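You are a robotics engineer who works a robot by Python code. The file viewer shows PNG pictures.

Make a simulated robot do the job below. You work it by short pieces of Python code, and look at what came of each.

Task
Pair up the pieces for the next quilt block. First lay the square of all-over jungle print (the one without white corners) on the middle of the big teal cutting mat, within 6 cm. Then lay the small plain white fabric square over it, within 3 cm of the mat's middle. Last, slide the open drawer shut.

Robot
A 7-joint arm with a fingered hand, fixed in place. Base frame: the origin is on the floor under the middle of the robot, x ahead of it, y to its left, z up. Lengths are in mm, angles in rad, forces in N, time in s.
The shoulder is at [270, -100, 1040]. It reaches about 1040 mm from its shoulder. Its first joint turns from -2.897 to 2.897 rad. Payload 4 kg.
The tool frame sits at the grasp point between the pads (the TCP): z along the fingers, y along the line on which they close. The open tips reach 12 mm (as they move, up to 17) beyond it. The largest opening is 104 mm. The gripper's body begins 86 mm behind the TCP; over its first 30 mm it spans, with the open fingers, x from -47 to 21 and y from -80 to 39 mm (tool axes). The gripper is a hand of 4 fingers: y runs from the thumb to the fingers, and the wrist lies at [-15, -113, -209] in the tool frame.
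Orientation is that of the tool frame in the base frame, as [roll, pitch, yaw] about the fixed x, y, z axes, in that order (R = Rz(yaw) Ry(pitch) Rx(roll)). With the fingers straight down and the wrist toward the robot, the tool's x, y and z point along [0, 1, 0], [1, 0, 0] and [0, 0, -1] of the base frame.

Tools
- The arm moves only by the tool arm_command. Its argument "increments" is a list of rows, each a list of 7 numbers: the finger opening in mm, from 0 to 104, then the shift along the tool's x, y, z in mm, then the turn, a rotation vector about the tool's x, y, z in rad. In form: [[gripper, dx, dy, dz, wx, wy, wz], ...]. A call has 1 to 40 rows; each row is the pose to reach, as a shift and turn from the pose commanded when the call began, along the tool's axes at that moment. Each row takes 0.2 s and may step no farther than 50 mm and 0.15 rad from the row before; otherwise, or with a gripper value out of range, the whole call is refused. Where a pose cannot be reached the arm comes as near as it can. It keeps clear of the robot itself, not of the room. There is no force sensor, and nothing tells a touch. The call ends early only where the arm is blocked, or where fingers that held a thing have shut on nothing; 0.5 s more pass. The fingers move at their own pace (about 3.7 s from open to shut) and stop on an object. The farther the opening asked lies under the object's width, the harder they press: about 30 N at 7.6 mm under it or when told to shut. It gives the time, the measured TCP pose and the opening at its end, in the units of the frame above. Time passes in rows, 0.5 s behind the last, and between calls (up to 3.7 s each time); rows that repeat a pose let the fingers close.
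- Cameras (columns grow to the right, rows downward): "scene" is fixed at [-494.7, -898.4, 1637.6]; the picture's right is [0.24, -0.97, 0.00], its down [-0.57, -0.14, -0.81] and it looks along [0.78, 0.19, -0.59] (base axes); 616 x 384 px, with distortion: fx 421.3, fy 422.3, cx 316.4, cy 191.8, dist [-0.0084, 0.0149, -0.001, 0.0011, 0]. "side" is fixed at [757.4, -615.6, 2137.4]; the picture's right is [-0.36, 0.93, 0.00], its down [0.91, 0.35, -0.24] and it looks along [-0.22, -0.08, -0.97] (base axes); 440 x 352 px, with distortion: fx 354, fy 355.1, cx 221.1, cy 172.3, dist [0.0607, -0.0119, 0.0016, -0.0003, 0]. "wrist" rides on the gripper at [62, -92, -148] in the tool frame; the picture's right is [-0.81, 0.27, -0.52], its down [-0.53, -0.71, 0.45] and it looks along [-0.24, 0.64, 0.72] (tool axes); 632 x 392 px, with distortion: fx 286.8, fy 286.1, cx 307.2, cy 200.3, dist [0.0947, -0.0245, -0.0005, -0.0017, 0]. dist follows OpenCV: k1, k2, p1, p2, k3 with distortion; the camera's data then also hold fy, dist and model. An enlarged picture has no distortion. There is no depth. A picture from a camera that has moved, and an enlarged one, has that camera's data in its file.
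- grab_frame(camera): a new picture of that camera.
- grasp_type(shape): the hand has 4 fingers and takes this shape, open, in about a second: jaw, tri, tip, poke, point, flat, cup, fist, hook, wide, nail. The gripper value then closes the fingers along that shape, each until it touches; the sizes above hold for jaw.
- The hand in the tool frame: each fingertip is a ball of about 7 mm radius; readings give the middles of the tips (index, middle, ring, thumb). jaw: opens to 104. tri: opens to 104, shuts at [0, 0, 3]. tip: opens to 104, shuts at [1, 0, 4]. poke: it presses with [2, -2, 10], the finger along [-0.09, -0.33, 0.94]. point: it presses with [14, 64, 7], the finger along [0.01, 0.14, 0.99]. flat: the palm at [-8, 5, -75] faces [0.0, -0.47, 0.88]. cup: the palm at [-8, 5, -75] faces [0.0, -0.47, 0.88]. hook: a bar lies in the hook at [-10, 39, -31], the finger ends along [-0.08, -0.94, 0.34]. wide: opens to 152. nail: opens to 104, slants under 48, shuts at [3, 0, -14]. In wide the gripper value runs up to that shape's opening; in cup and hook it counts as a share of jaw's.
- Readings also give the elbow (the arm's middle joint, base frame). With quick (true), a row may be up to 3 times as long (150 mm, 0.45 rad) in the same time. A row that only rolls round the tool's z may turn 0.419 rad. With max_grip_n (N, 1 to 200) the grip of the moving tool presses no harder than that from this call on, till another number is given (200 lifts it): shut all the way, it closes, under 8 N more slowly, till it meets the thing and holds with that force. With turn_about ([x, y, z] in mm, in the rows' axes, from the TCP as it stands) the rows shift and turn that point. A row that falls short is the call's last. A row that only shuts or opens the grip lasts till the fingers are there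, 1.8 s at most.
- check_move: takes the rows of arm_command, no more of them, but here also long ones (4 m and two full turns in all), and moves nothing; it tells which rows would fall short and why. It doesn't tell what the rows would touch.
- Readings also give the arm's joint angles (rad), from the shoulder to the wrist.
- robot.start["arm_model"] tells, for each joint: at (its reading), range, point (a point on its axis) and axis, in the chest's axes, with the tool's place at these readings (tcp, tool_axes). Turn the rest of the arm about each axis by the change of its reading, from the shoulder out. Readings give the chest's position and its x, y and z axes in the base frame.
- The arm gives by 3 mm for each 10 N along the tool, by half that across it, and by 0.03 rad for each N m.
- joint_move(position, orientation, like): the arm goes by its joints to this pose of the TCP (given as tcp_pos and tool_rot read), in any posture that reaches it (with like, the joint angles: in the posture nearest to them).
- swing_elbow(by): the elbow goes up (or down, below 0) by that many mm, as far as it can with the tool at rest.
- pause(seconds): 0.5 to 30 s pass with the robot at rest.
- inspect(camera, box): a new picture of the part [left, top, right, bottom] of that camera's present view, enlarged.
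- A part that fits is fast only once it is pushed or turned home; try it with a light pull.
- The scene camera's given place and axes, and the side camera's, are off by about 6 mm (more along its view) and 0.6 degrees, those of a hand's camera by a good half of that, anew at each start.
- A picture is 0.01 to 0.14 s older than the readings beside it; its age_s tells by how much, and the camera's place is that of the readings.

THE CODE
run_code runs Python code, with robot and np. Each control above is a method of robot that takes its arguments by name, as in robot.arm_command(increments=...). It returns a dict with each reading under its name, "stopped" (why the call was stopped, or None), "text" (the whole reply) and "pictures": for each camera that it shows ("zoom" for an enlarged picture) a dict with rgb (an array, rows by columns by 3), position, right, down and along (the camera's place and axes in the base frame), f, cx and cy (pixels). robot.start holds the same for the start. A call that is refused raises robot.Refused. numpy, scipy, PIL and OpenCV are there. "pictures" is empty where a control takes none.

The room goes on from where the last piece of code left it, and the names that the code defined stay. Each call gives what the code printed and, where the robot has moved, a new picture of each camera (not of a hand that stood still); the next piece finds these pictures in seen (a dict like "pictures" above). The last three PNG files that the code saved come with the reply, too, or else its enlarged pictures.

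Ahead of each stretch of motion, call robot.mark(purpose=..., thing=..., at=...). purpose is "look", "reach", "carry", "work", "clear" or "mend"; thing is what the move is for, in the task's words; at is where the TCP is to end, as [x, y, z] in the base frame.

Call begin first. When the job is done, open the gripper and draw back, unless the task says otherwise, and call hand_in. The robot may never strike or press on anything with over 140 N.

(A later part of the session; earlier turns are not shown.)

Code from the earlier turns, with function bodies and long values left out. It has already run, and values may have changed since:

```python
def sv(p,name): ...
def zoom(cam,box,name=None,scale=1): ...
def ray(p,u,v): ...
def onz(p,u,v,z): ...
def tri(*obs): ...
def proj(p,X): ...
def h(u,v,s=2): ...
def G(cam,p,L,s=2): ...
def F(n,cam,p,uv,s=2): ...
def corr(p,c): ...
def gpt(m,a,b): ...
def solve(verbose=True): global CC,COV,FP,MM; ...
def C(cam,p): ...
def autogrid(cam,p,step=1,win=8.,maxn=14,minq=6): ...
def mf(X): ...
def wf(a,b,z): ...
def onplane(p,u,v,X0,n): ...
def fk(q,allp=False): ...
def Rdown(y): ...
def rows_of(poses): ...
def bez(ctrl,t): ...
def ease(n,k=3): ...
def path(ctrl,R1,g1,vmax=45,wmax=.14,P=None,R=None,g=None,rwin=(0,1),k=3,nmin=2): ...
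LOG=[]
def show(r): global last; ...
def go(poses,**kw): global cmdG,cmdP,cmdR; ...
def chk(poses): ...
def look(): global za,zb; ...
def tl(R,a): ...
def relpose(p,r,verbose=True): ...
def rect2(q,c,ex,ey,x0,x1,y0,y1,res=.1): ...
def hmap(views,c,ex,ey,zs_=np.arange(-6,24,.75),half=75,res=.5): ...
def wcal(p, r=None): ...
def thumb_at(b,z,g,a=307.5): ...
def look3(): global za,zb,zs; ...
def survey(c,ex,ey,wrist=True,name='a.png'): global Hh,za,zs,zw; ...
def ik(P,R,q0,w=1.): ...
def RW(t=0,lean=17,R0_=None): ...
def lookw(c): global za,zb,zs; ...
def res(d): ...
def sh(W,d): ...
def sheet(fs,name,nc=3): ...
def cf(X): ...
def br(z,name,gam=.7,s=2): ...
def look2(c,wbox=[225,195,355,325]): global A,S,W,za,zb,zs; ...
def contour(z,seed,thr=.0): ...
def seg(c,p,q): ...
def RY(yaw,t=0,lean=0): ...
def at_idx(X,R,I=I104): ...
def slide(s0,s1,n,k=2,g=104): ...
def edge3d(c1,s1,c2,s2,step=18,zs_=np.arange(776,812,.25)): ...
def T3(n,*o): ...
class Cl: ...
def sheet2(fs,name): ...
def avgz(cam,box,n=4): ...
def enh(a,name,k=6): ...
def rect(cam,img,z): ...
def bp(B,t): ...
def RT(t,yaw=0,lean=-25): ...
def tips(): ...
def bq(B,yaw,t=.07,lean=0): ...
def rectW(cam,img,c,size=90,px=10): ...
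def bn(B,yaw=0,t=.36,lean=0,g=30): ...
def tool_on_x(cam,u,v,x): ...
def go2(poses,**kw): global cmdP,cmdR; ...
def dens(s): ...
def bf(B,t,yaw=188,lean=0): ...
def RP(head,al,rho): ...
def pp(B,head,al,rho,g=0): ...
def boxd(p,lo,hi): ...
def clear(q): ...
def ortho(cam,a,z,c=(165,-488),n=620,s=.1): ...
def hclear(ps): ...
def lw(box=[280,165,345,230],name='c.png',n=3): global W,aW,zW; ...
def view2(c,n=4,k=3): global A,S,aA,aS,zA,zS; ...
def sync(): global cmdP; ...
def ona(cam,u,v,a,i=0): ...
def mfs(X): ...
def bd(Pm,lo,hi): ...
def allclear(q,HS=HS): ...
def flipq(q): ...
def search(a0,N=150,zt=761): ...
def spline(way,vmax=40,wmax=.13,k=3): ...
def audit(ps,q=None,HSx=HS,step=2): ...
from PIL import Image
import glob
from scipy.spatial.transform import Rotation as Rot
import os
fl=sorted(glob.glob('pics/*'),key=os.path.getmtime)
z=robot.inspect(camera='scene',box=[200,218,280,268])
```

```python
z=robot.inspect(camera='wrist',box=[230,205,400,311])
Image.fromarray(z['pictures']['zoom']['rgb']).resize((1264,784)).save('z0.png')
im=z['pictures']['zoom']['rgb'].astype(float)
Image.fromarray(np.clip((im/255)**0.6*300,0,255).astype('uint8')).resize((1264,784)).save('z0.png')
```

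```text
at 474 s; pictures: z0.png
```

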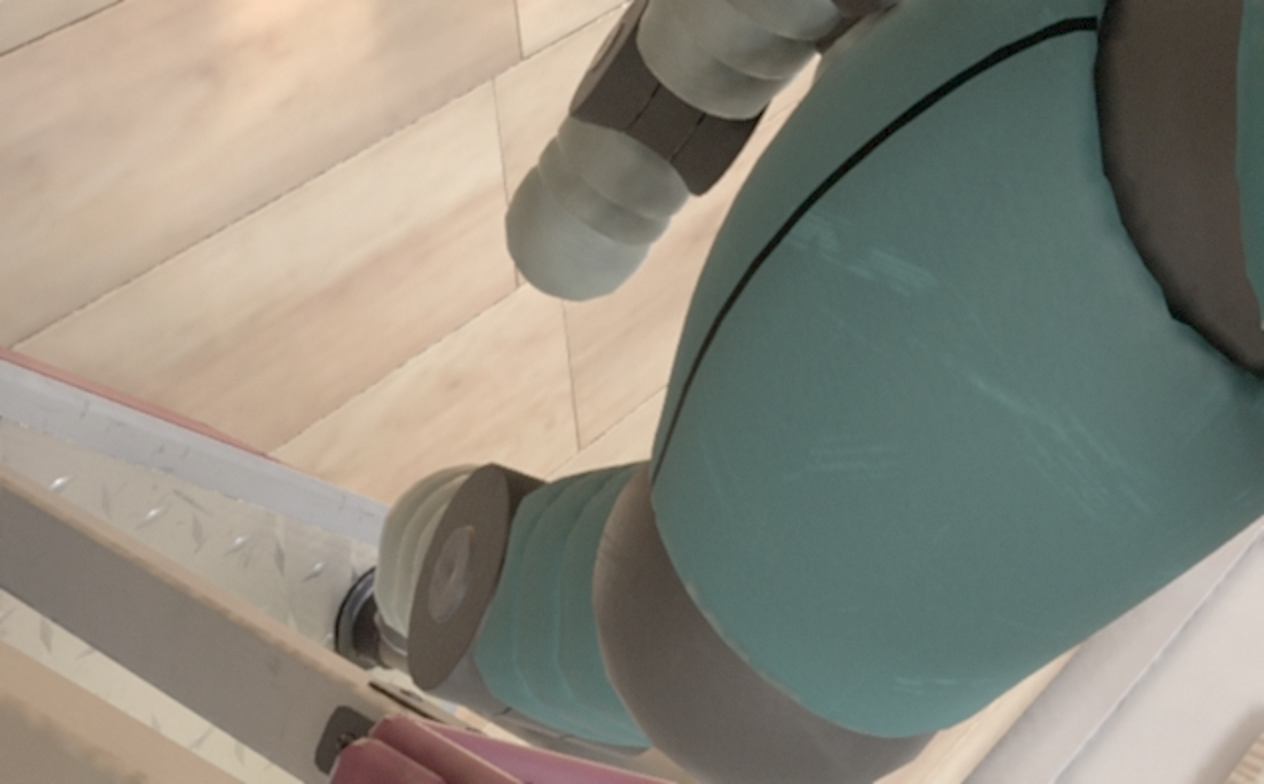

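```python
import json,re
zs=sorted(glob.glob('pics/*_zoom.png'),key=lambda s:int(re.findall(r'(\d+)_',s)[0]))
print(len(zs))
print(open(zs[200].replace('.png','.json')).read()[:600])
info=[]
for s in zs:
    j=json.load(open(s.replace('.png','.json')))
    info.append((int(re.findall(r'(\d+)_',s)[0]),j))
def kind(j):
    p=np.array(j['position'])
    if np.linalg.norm(p-[-494.7,-898.4,1637.6])<5: return 'C'
    if np.linalg.norm(p-[757.4,-615.6,2137.4])<5: return 'D'
    return 'W'
print(' '.join(f"{n}{kind(j)}" for n,j in info))
```

```text
661
{"position": [-494.7, -898.4, 1637.6], "right": [0.2381, -0.9712, 0.0], "down": [-0.5727, -0.1404, -0.8076], "along": [0.7844, 0.1923, -0.5897], "f": 4621.4, "cx": 928.1, "cy": -823.7, "age_s": 0.084}
2C 3D 4W 5C 6D 7W 8C 9D 10C 11C 12D 13W 14C 15D 16C 17D 18C 19C 20D 21W 22C 23D 24C 25C 26D 27C 32C 34W 35W 37C 38W 41C 42W 44C 45D 46W 47W 49C 50W 52C 55C 56W 59C 60W 62D 63W 64W 65D 66W 68C 69W 72C 73W 75D 76W 79C 80W 82W 84C 85W 88C 89W 91D 92W 93C 95C 96W 97D 98W 100W 103C 104W 106W 108C 109W 112C 113W 114W 117C 118W 120W 121D 122W 123W 125C 126W 127D 130C 131W 132D 135C 136W 137D 139W 143C 144W 145D 148C 149W 150D 153C 154W 155D 157W 159C 160W 161D 164C 165W 166D 168C 169W 172C 173D 175C 176D 177W 179C 180D 181W 184C 185D 186W 189C 190D 191W 193C 194D 195W 196W 200C 201D 202W 203W 206C 207W 210C 211W 215C 216W 217D 220C 221D 222W 223W 224C 225W 230C 231D 232W 234C 235D 236W 241C 242D 243W 247C 248D 249W 251W 252C 253C 254C 255C 256C 258C 259D 260W 264C 265D 266W 269C 270D 271W 273W 274C 275D 278C 279D 280W 282C 283D 284W 285C 286D 288C 289D 290W 293C 294D 295W 298C 299D 300W 303C 304D 305W 309C 310D 311W 314C 315D 316W 319D 320W 324C 325D 326W 330C 331D 332W 334W 335W 336W 337W 338C 339C 340D 341D 344C 345D 346W 349C 350D 351W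 356C 357D 358W 361C 362D 363W 365W 366W 368C 369D 370W 373C 374D 375W 378C 379D 380W 383C 384D 385W 387W 388W 390C 391D 392W 395C 396D 397W 400C 401D 402W 405C 406D 407W 410C 411D 412W 417C 418D 419W 423C 424D 425W 427C 428D 429W 432C 433D 434W 436C 437D 438W 439C 440D 441C 442C 443C 444C 445C 446C 447C 448C 449C 450C 451W 452W 453W 454W 455W 456W 457W 458W 463C 464D 465W 467D 468D 469D 470D 471D 472D 473W 474W 475W 476W 477W 478W 479D 480W 486C 487D 488W 491C 495C 496D 497W 500C 501D 502W 504C 505C 506C 507C 508C 511C 512D 513W 515W 516W 517W 518W 519C 520C 521C 522C 523C 526C 527D 528W 531W 535C 536D 537W 539C 540C 541C 542C 543D 544D 545D 546D 547W 548W 549W 550W 553C 554D 555W 557C 558C 559C 560C 561C 562C 563C 564C 565C 566C 567W 568W 569W 570W 571W 572W 573W 574W 576C 577D 578W 579C 580C 581C 582C 585C 586D 587W 591C 592D 593W 596D 597D 598D 599W 600W 601W 602W 603W 605W 606W 607W 608W 609W 610W 611W 612W 614D 615D 616D 617W 618W 619W 620W 621W 627C 628D 629W 632C 633D 634W 637C 638C 639C 640C 641C 642C 643W 644W 645W 646W 649C 650D 651W 654C 655D 656W 663C 664D 665W 669C 670D 671W 674C 675D 676W 678D 679D 680D 681D 682D 683D 686C 687D 688W 690D 691D 692D 693D 694D 695D 696D 697D 698D 699D 700C 701D 704C 705D 706W 709C 710D 711W 712D 713D 714D 719C 720D 721W 724C 725D 726W 730C 731D 732W 739C 740D 741W 743C 744C 745C 746C 750C 751D 752W 756C 757D 758W 760W 761W 762W 763W 765C 766D 767W 769C 770C 771C 772D 773D 774D 775W 776W 777W 778W 779C 780D 782C 783D 784W 787C 788D 789W 791C 792C 793C 794C 795C 796C 797W 798W 799W 800W 801W 802W 804W 806C 807D 808W 810W 811W 812W 813W 814W 815W 817C 818D 819W 822C 823D 824W 827C 828D 829W 832C 833D 834W 839C 840D 841W 845C 846D 847W 850C 851D 852W 856C 857D 858W 860D 861D 862D 863D 864D 865D 866W 867W 868W 869W 870W 871W 873C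 874D 875W 877C 878C 879C 880C 881C 882D 883D 884D 885D 886D 890C 891D 892W 895C 896D 897W 900W 901W 902W 906W 907W 908C 909C 910C 913C 914D 915W 917C 918C 919C 920C 921D 922D 923D 924D 927C 928D 929W 932C 933D 934W 937C 938D 939W 942C 943D 947C 948D 949W 952C 953D 954W 957C 958D 959W 962W 963W 964D 965D 966D 970C 971D 972W 976C 977D 978W 980C 981C 982D 986C 987D 995W 998C 999W
at 474 s; pictures: none, as the robot has not moved
```

```python
from PIL import ImageDraw
def mont(ns,fn,cols=6,w=260,hh=170):
    rows=(len(ns)+cols-1)//cols
    M_=Image.new('RGB',(cols*w,rows*hh))
    for k,n in enumerate(ns):
        im=Image.open('pics/%03d_zoom.png'%n).convert('RGB').resize((w,hh),Image.LANCZOS)
        ImageDraw.Draw(im).text((3,3),str(n),fill=(255,0,0))
        M_.paste(im,((k%cols)*w,(k//cols)*hh))
    M_.save(fn)
Cs=[n for n,j in info if kind(j)=='C' and n>=224]
print(len(Cs))
mont(Cs[:42],'a.png');mont(Cs[42:84],'b.png');mont(Cs[84:126],'c.png')
```

```text
174
at 474 s; pictures: a.png, b.png, c.png
```

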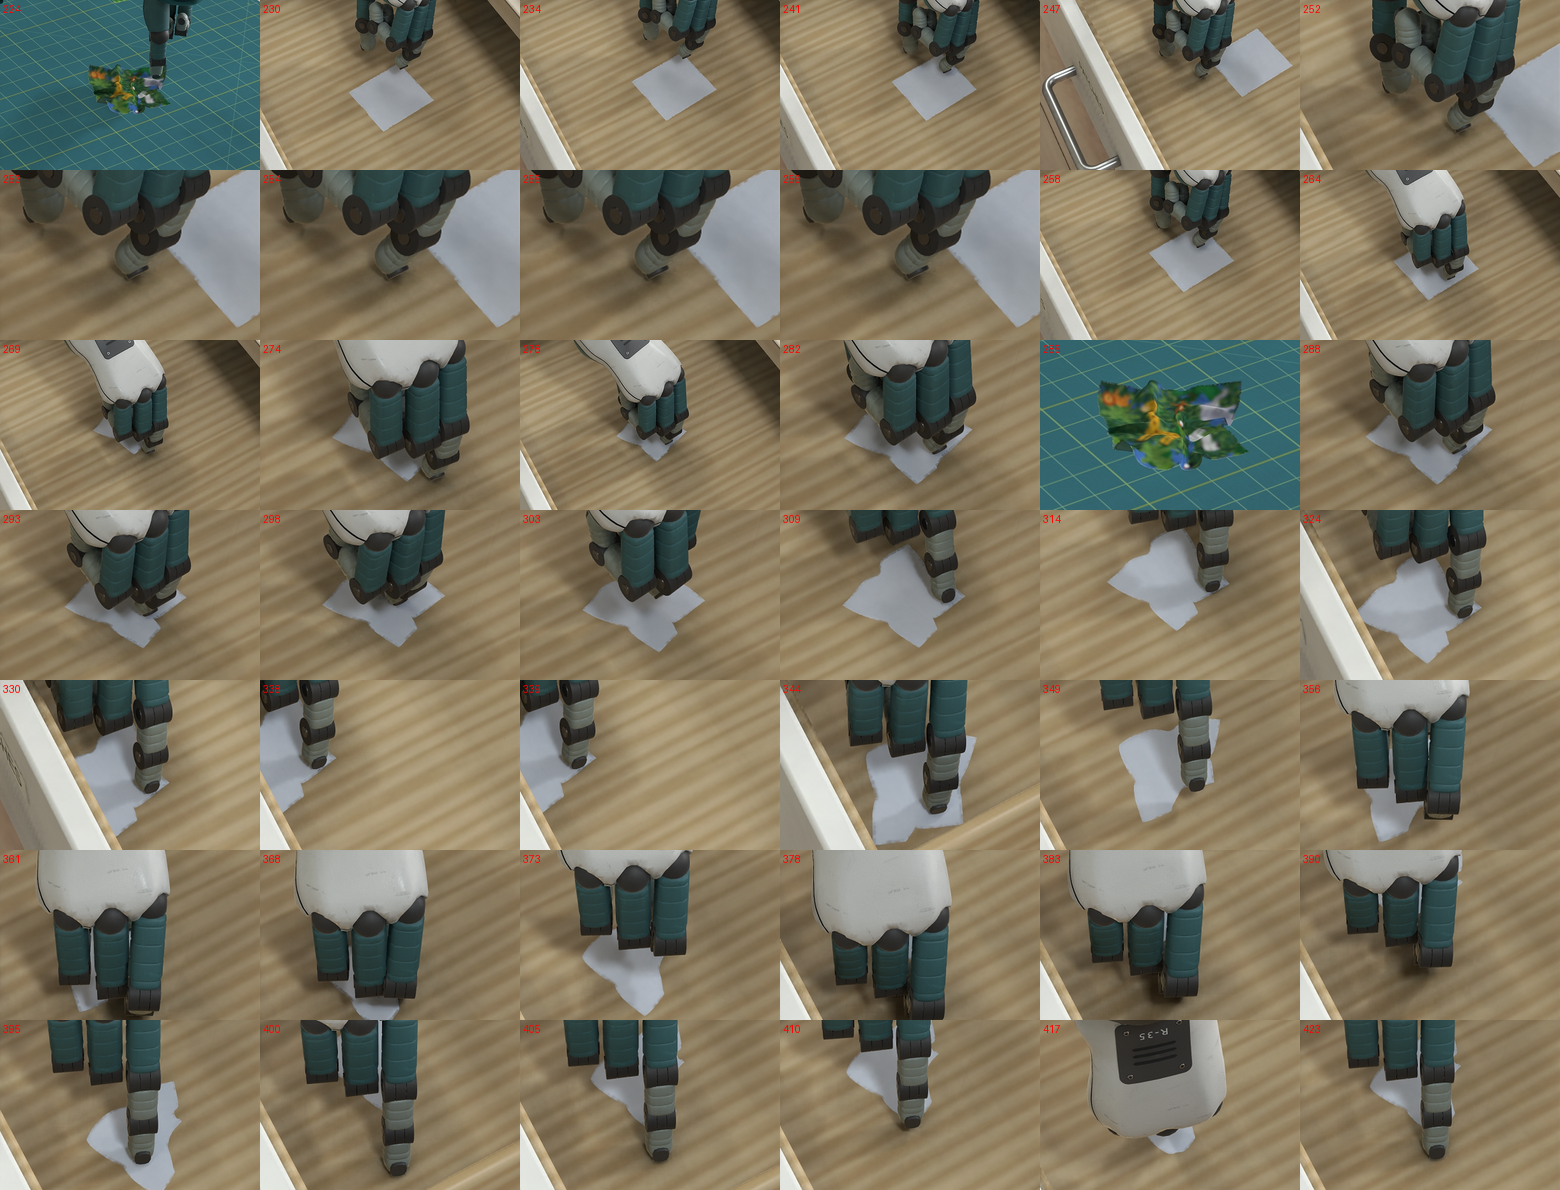

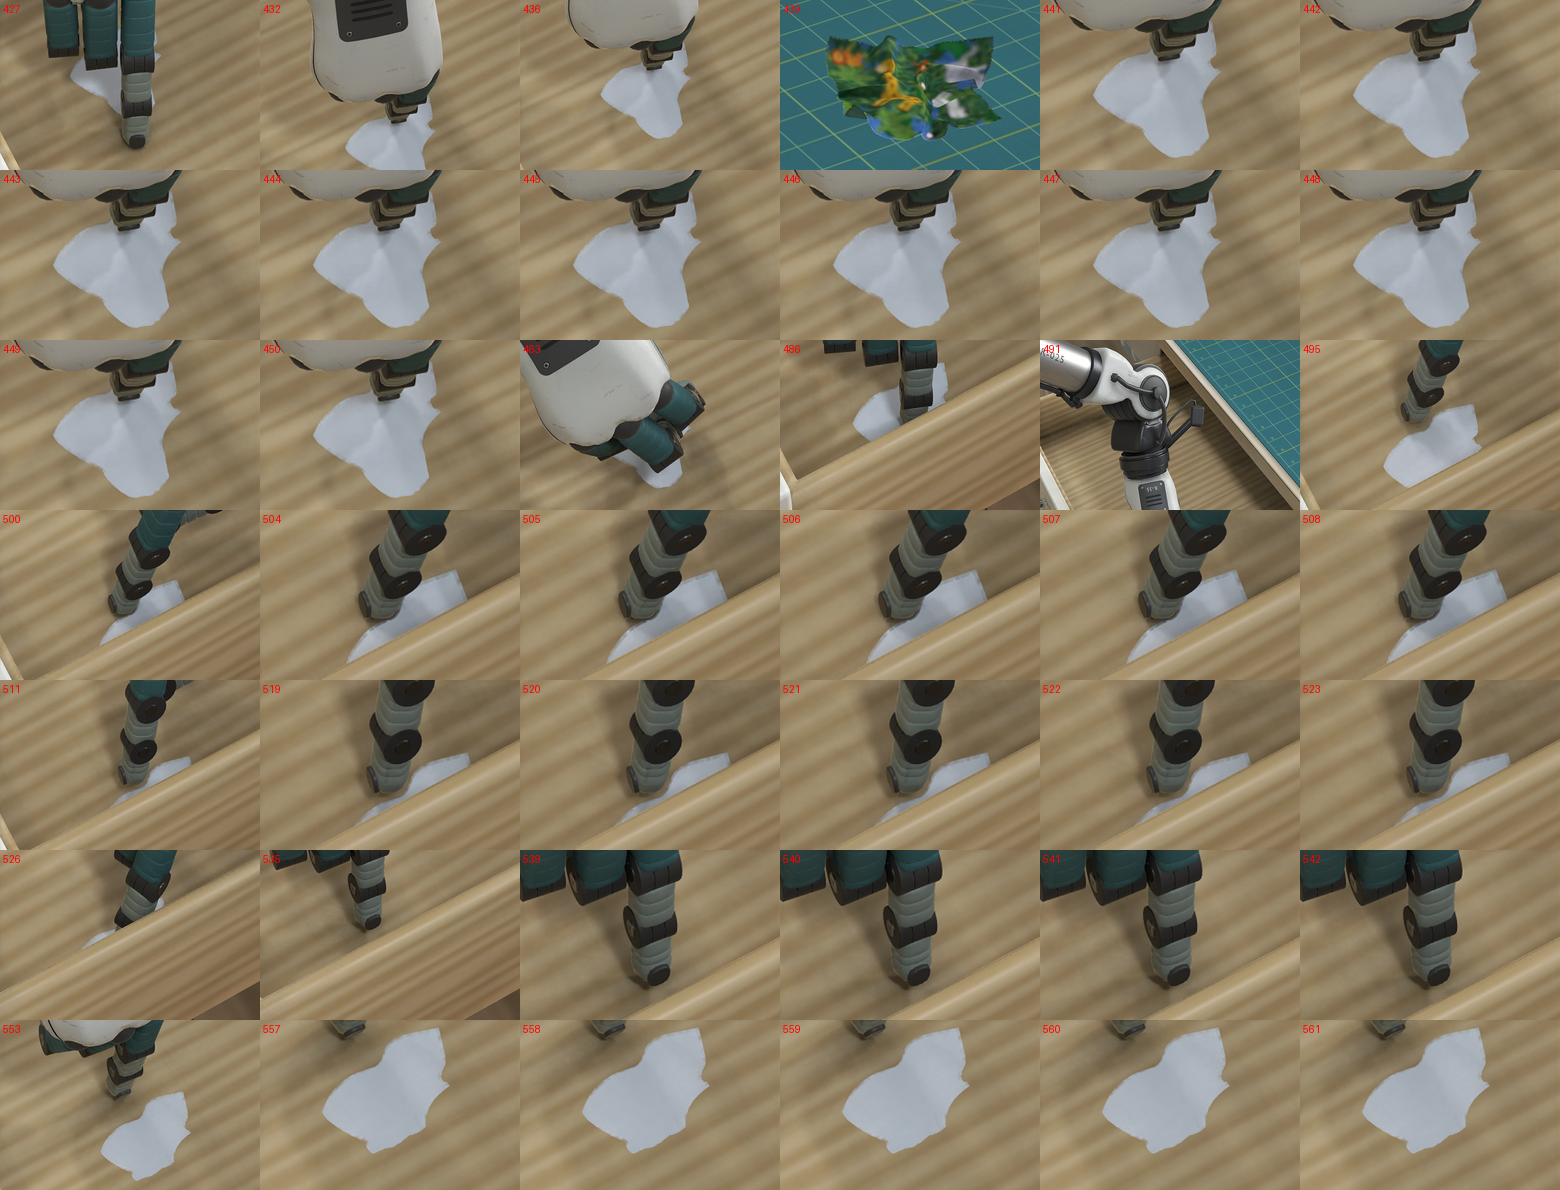

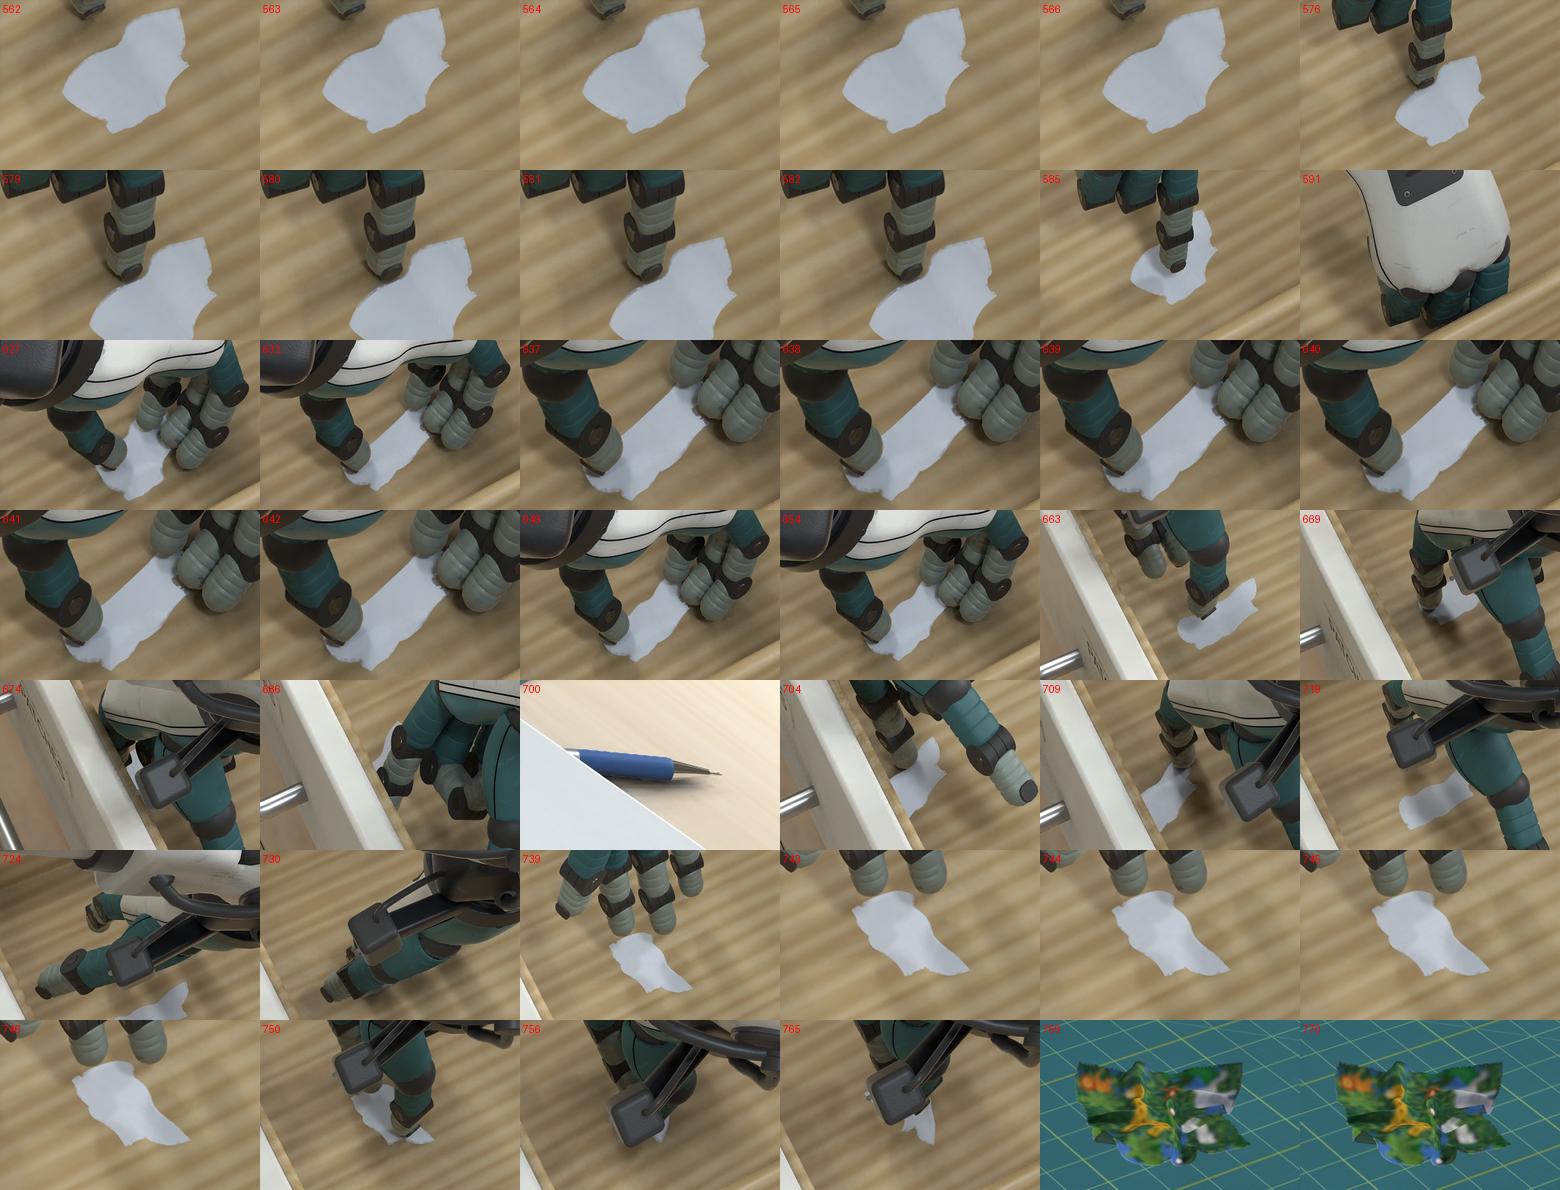

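```python
Cs0=[n for n,j in info if kind(j)=='C' and 27<=n<=224]
Ws0=[n for n,j in info if kind(j)=='W' and 27<=n<=226]
print(len(Cs0),len(Ws0))
mont(Cs0[:42],'a.png');mont(Ws0[:54],'b.png');mont(Cs[126:],'c.png')
```

```text
41 57
at 474 s; pictures: a.png, b.png, c.png
```

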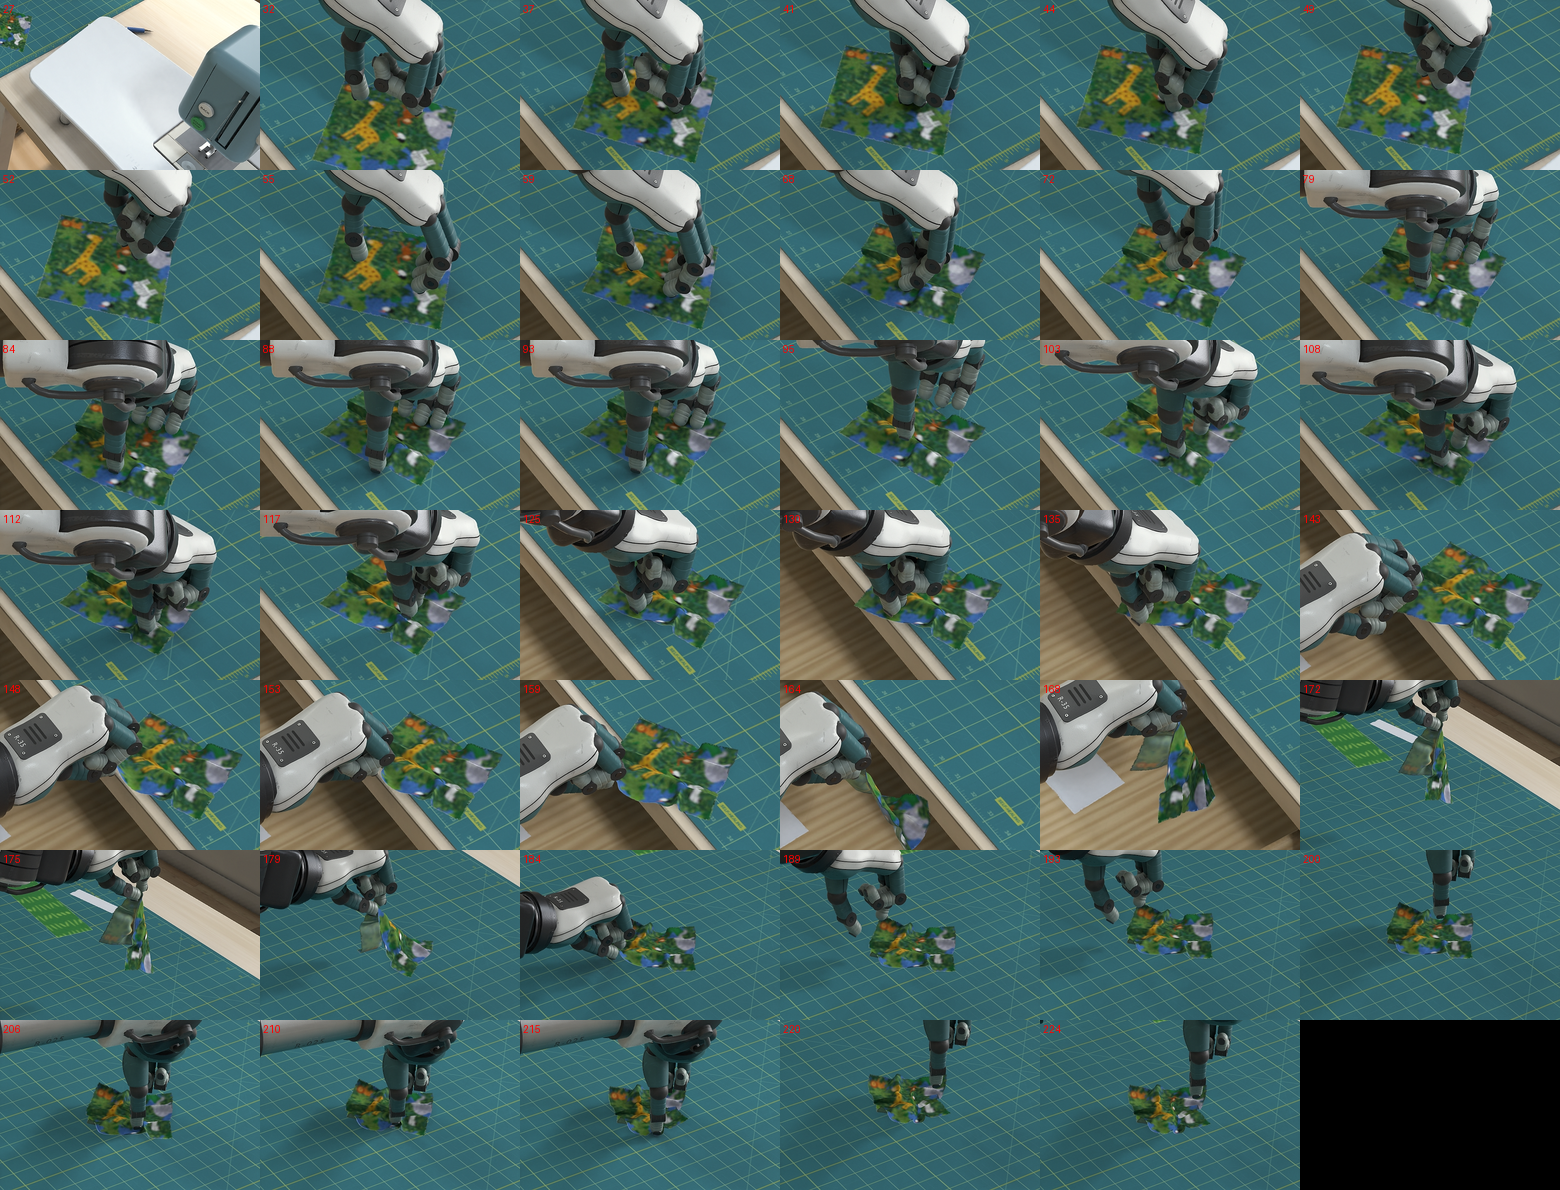

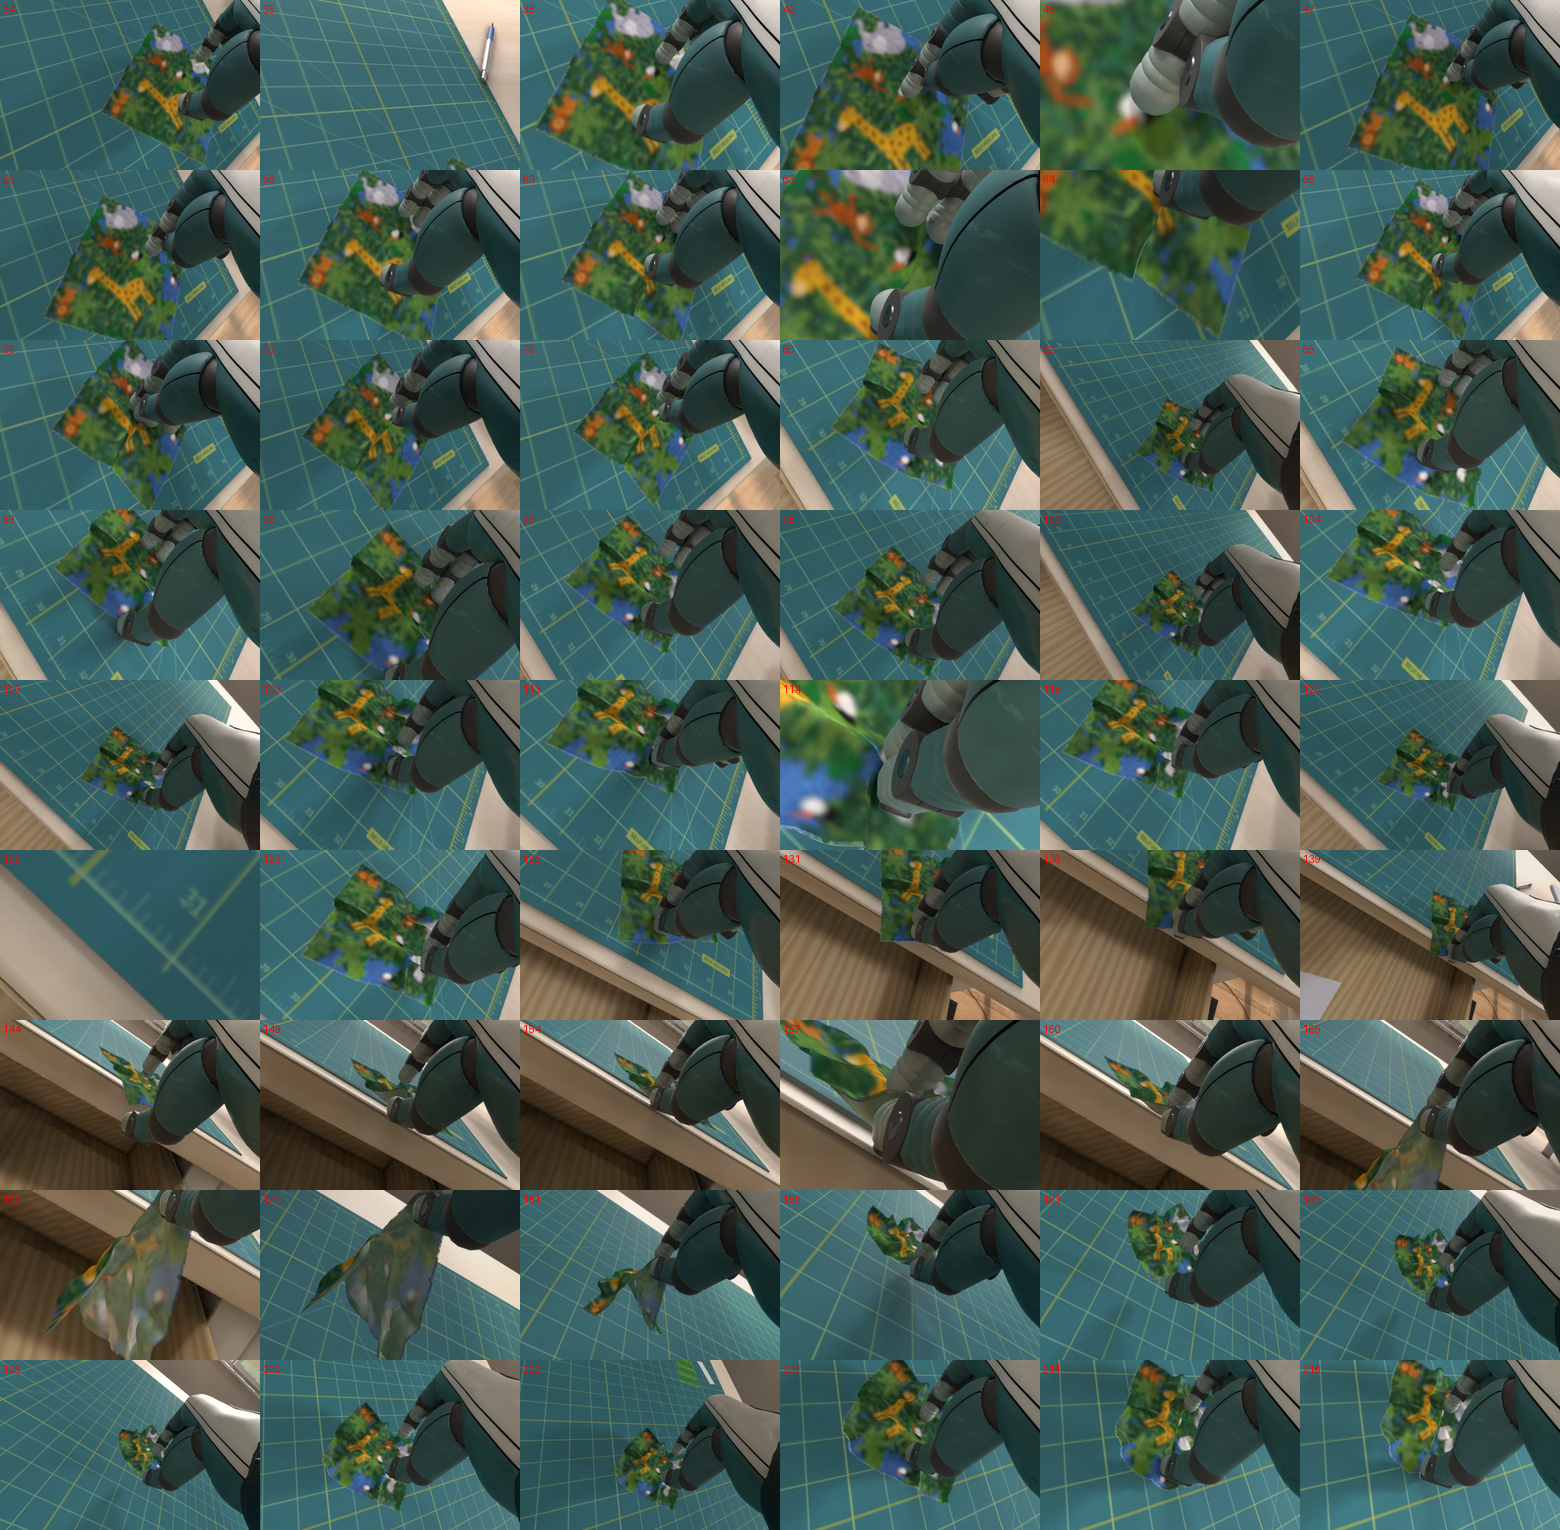

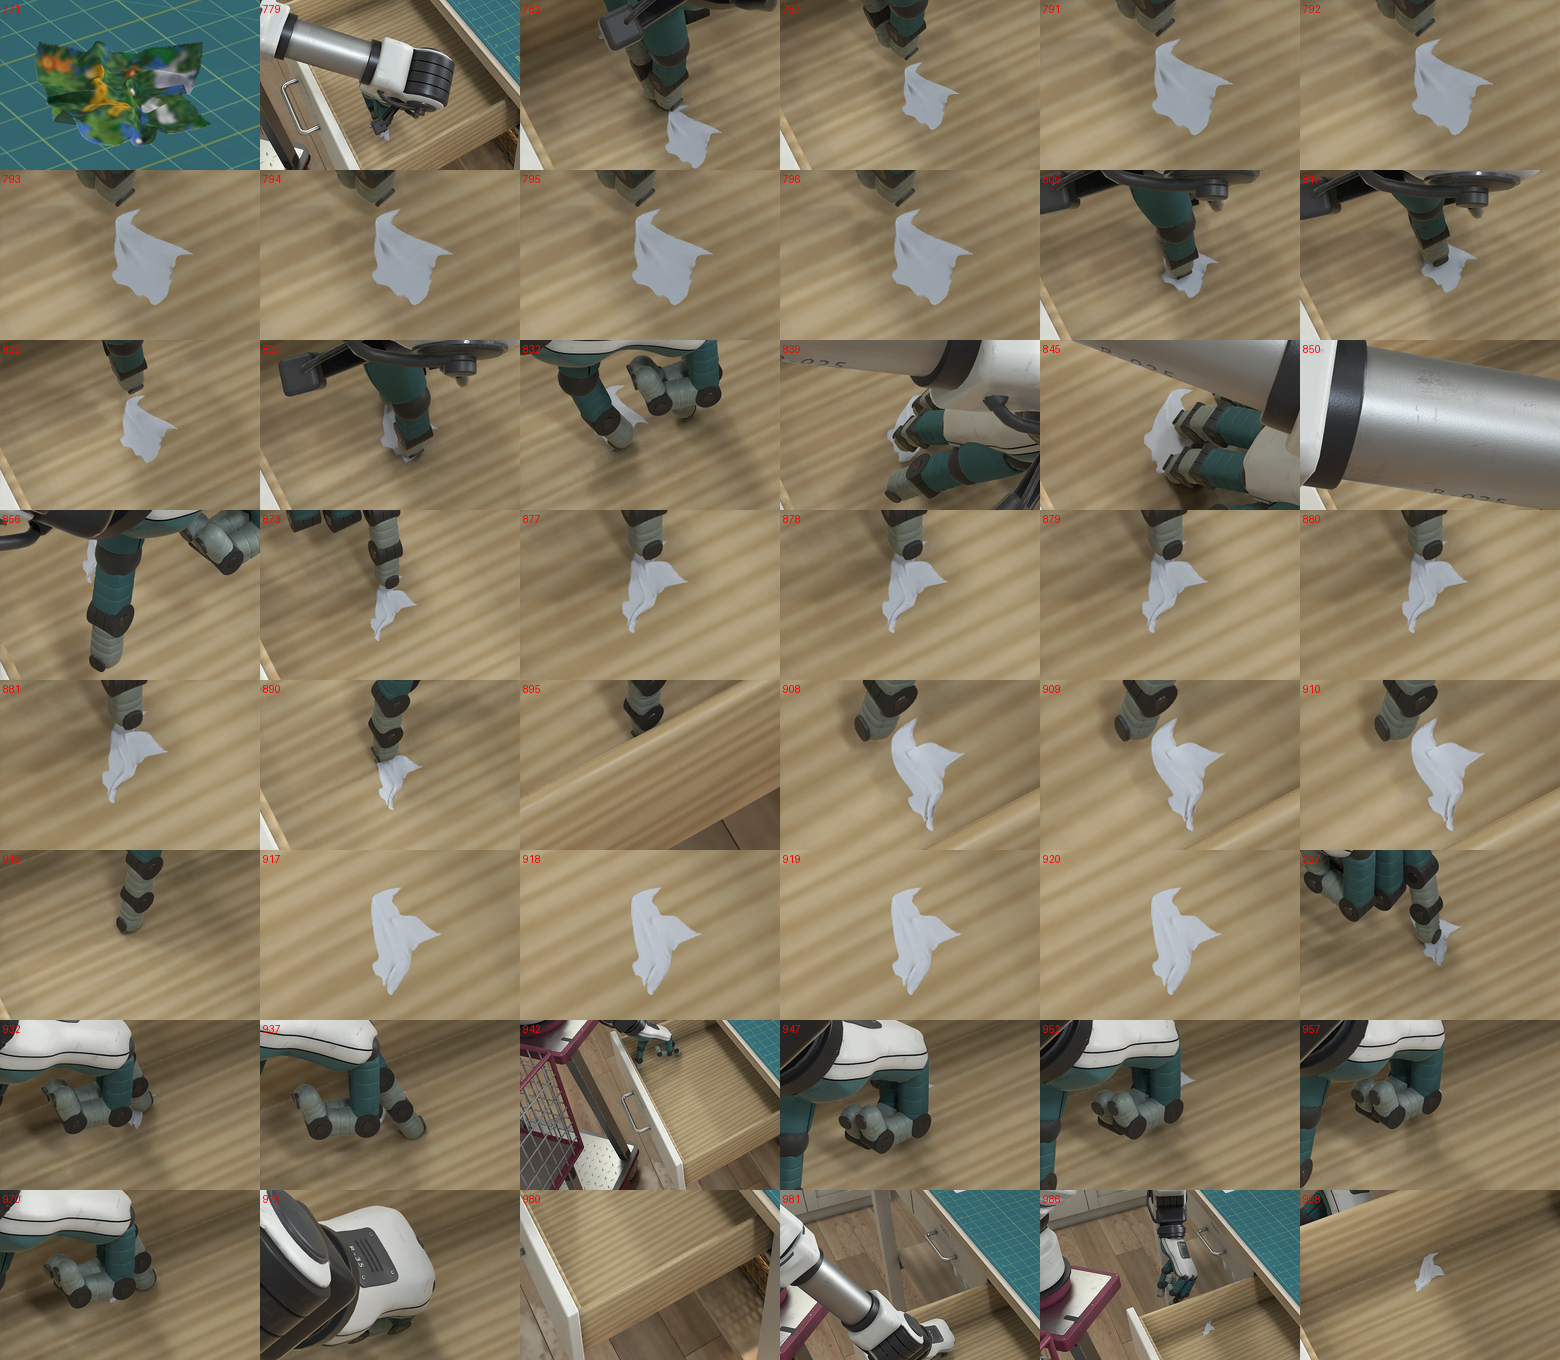

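```python
mont([358,363,365,370,375,380,385,387,392,397,402,407],'a.png',cols=3,w=520,hh=325)
mont([587,593,599,600,605,606,611,612,617,618,629,634],'b.png',cols=3,w=520,hh=325)
mont([752,758,760,767,775,784,789,797,804,808,810,819],'c.png',cols=3,w=520,hh=325)
```

```text
at 474 s; pictures: a.png, b.png, c.png
```

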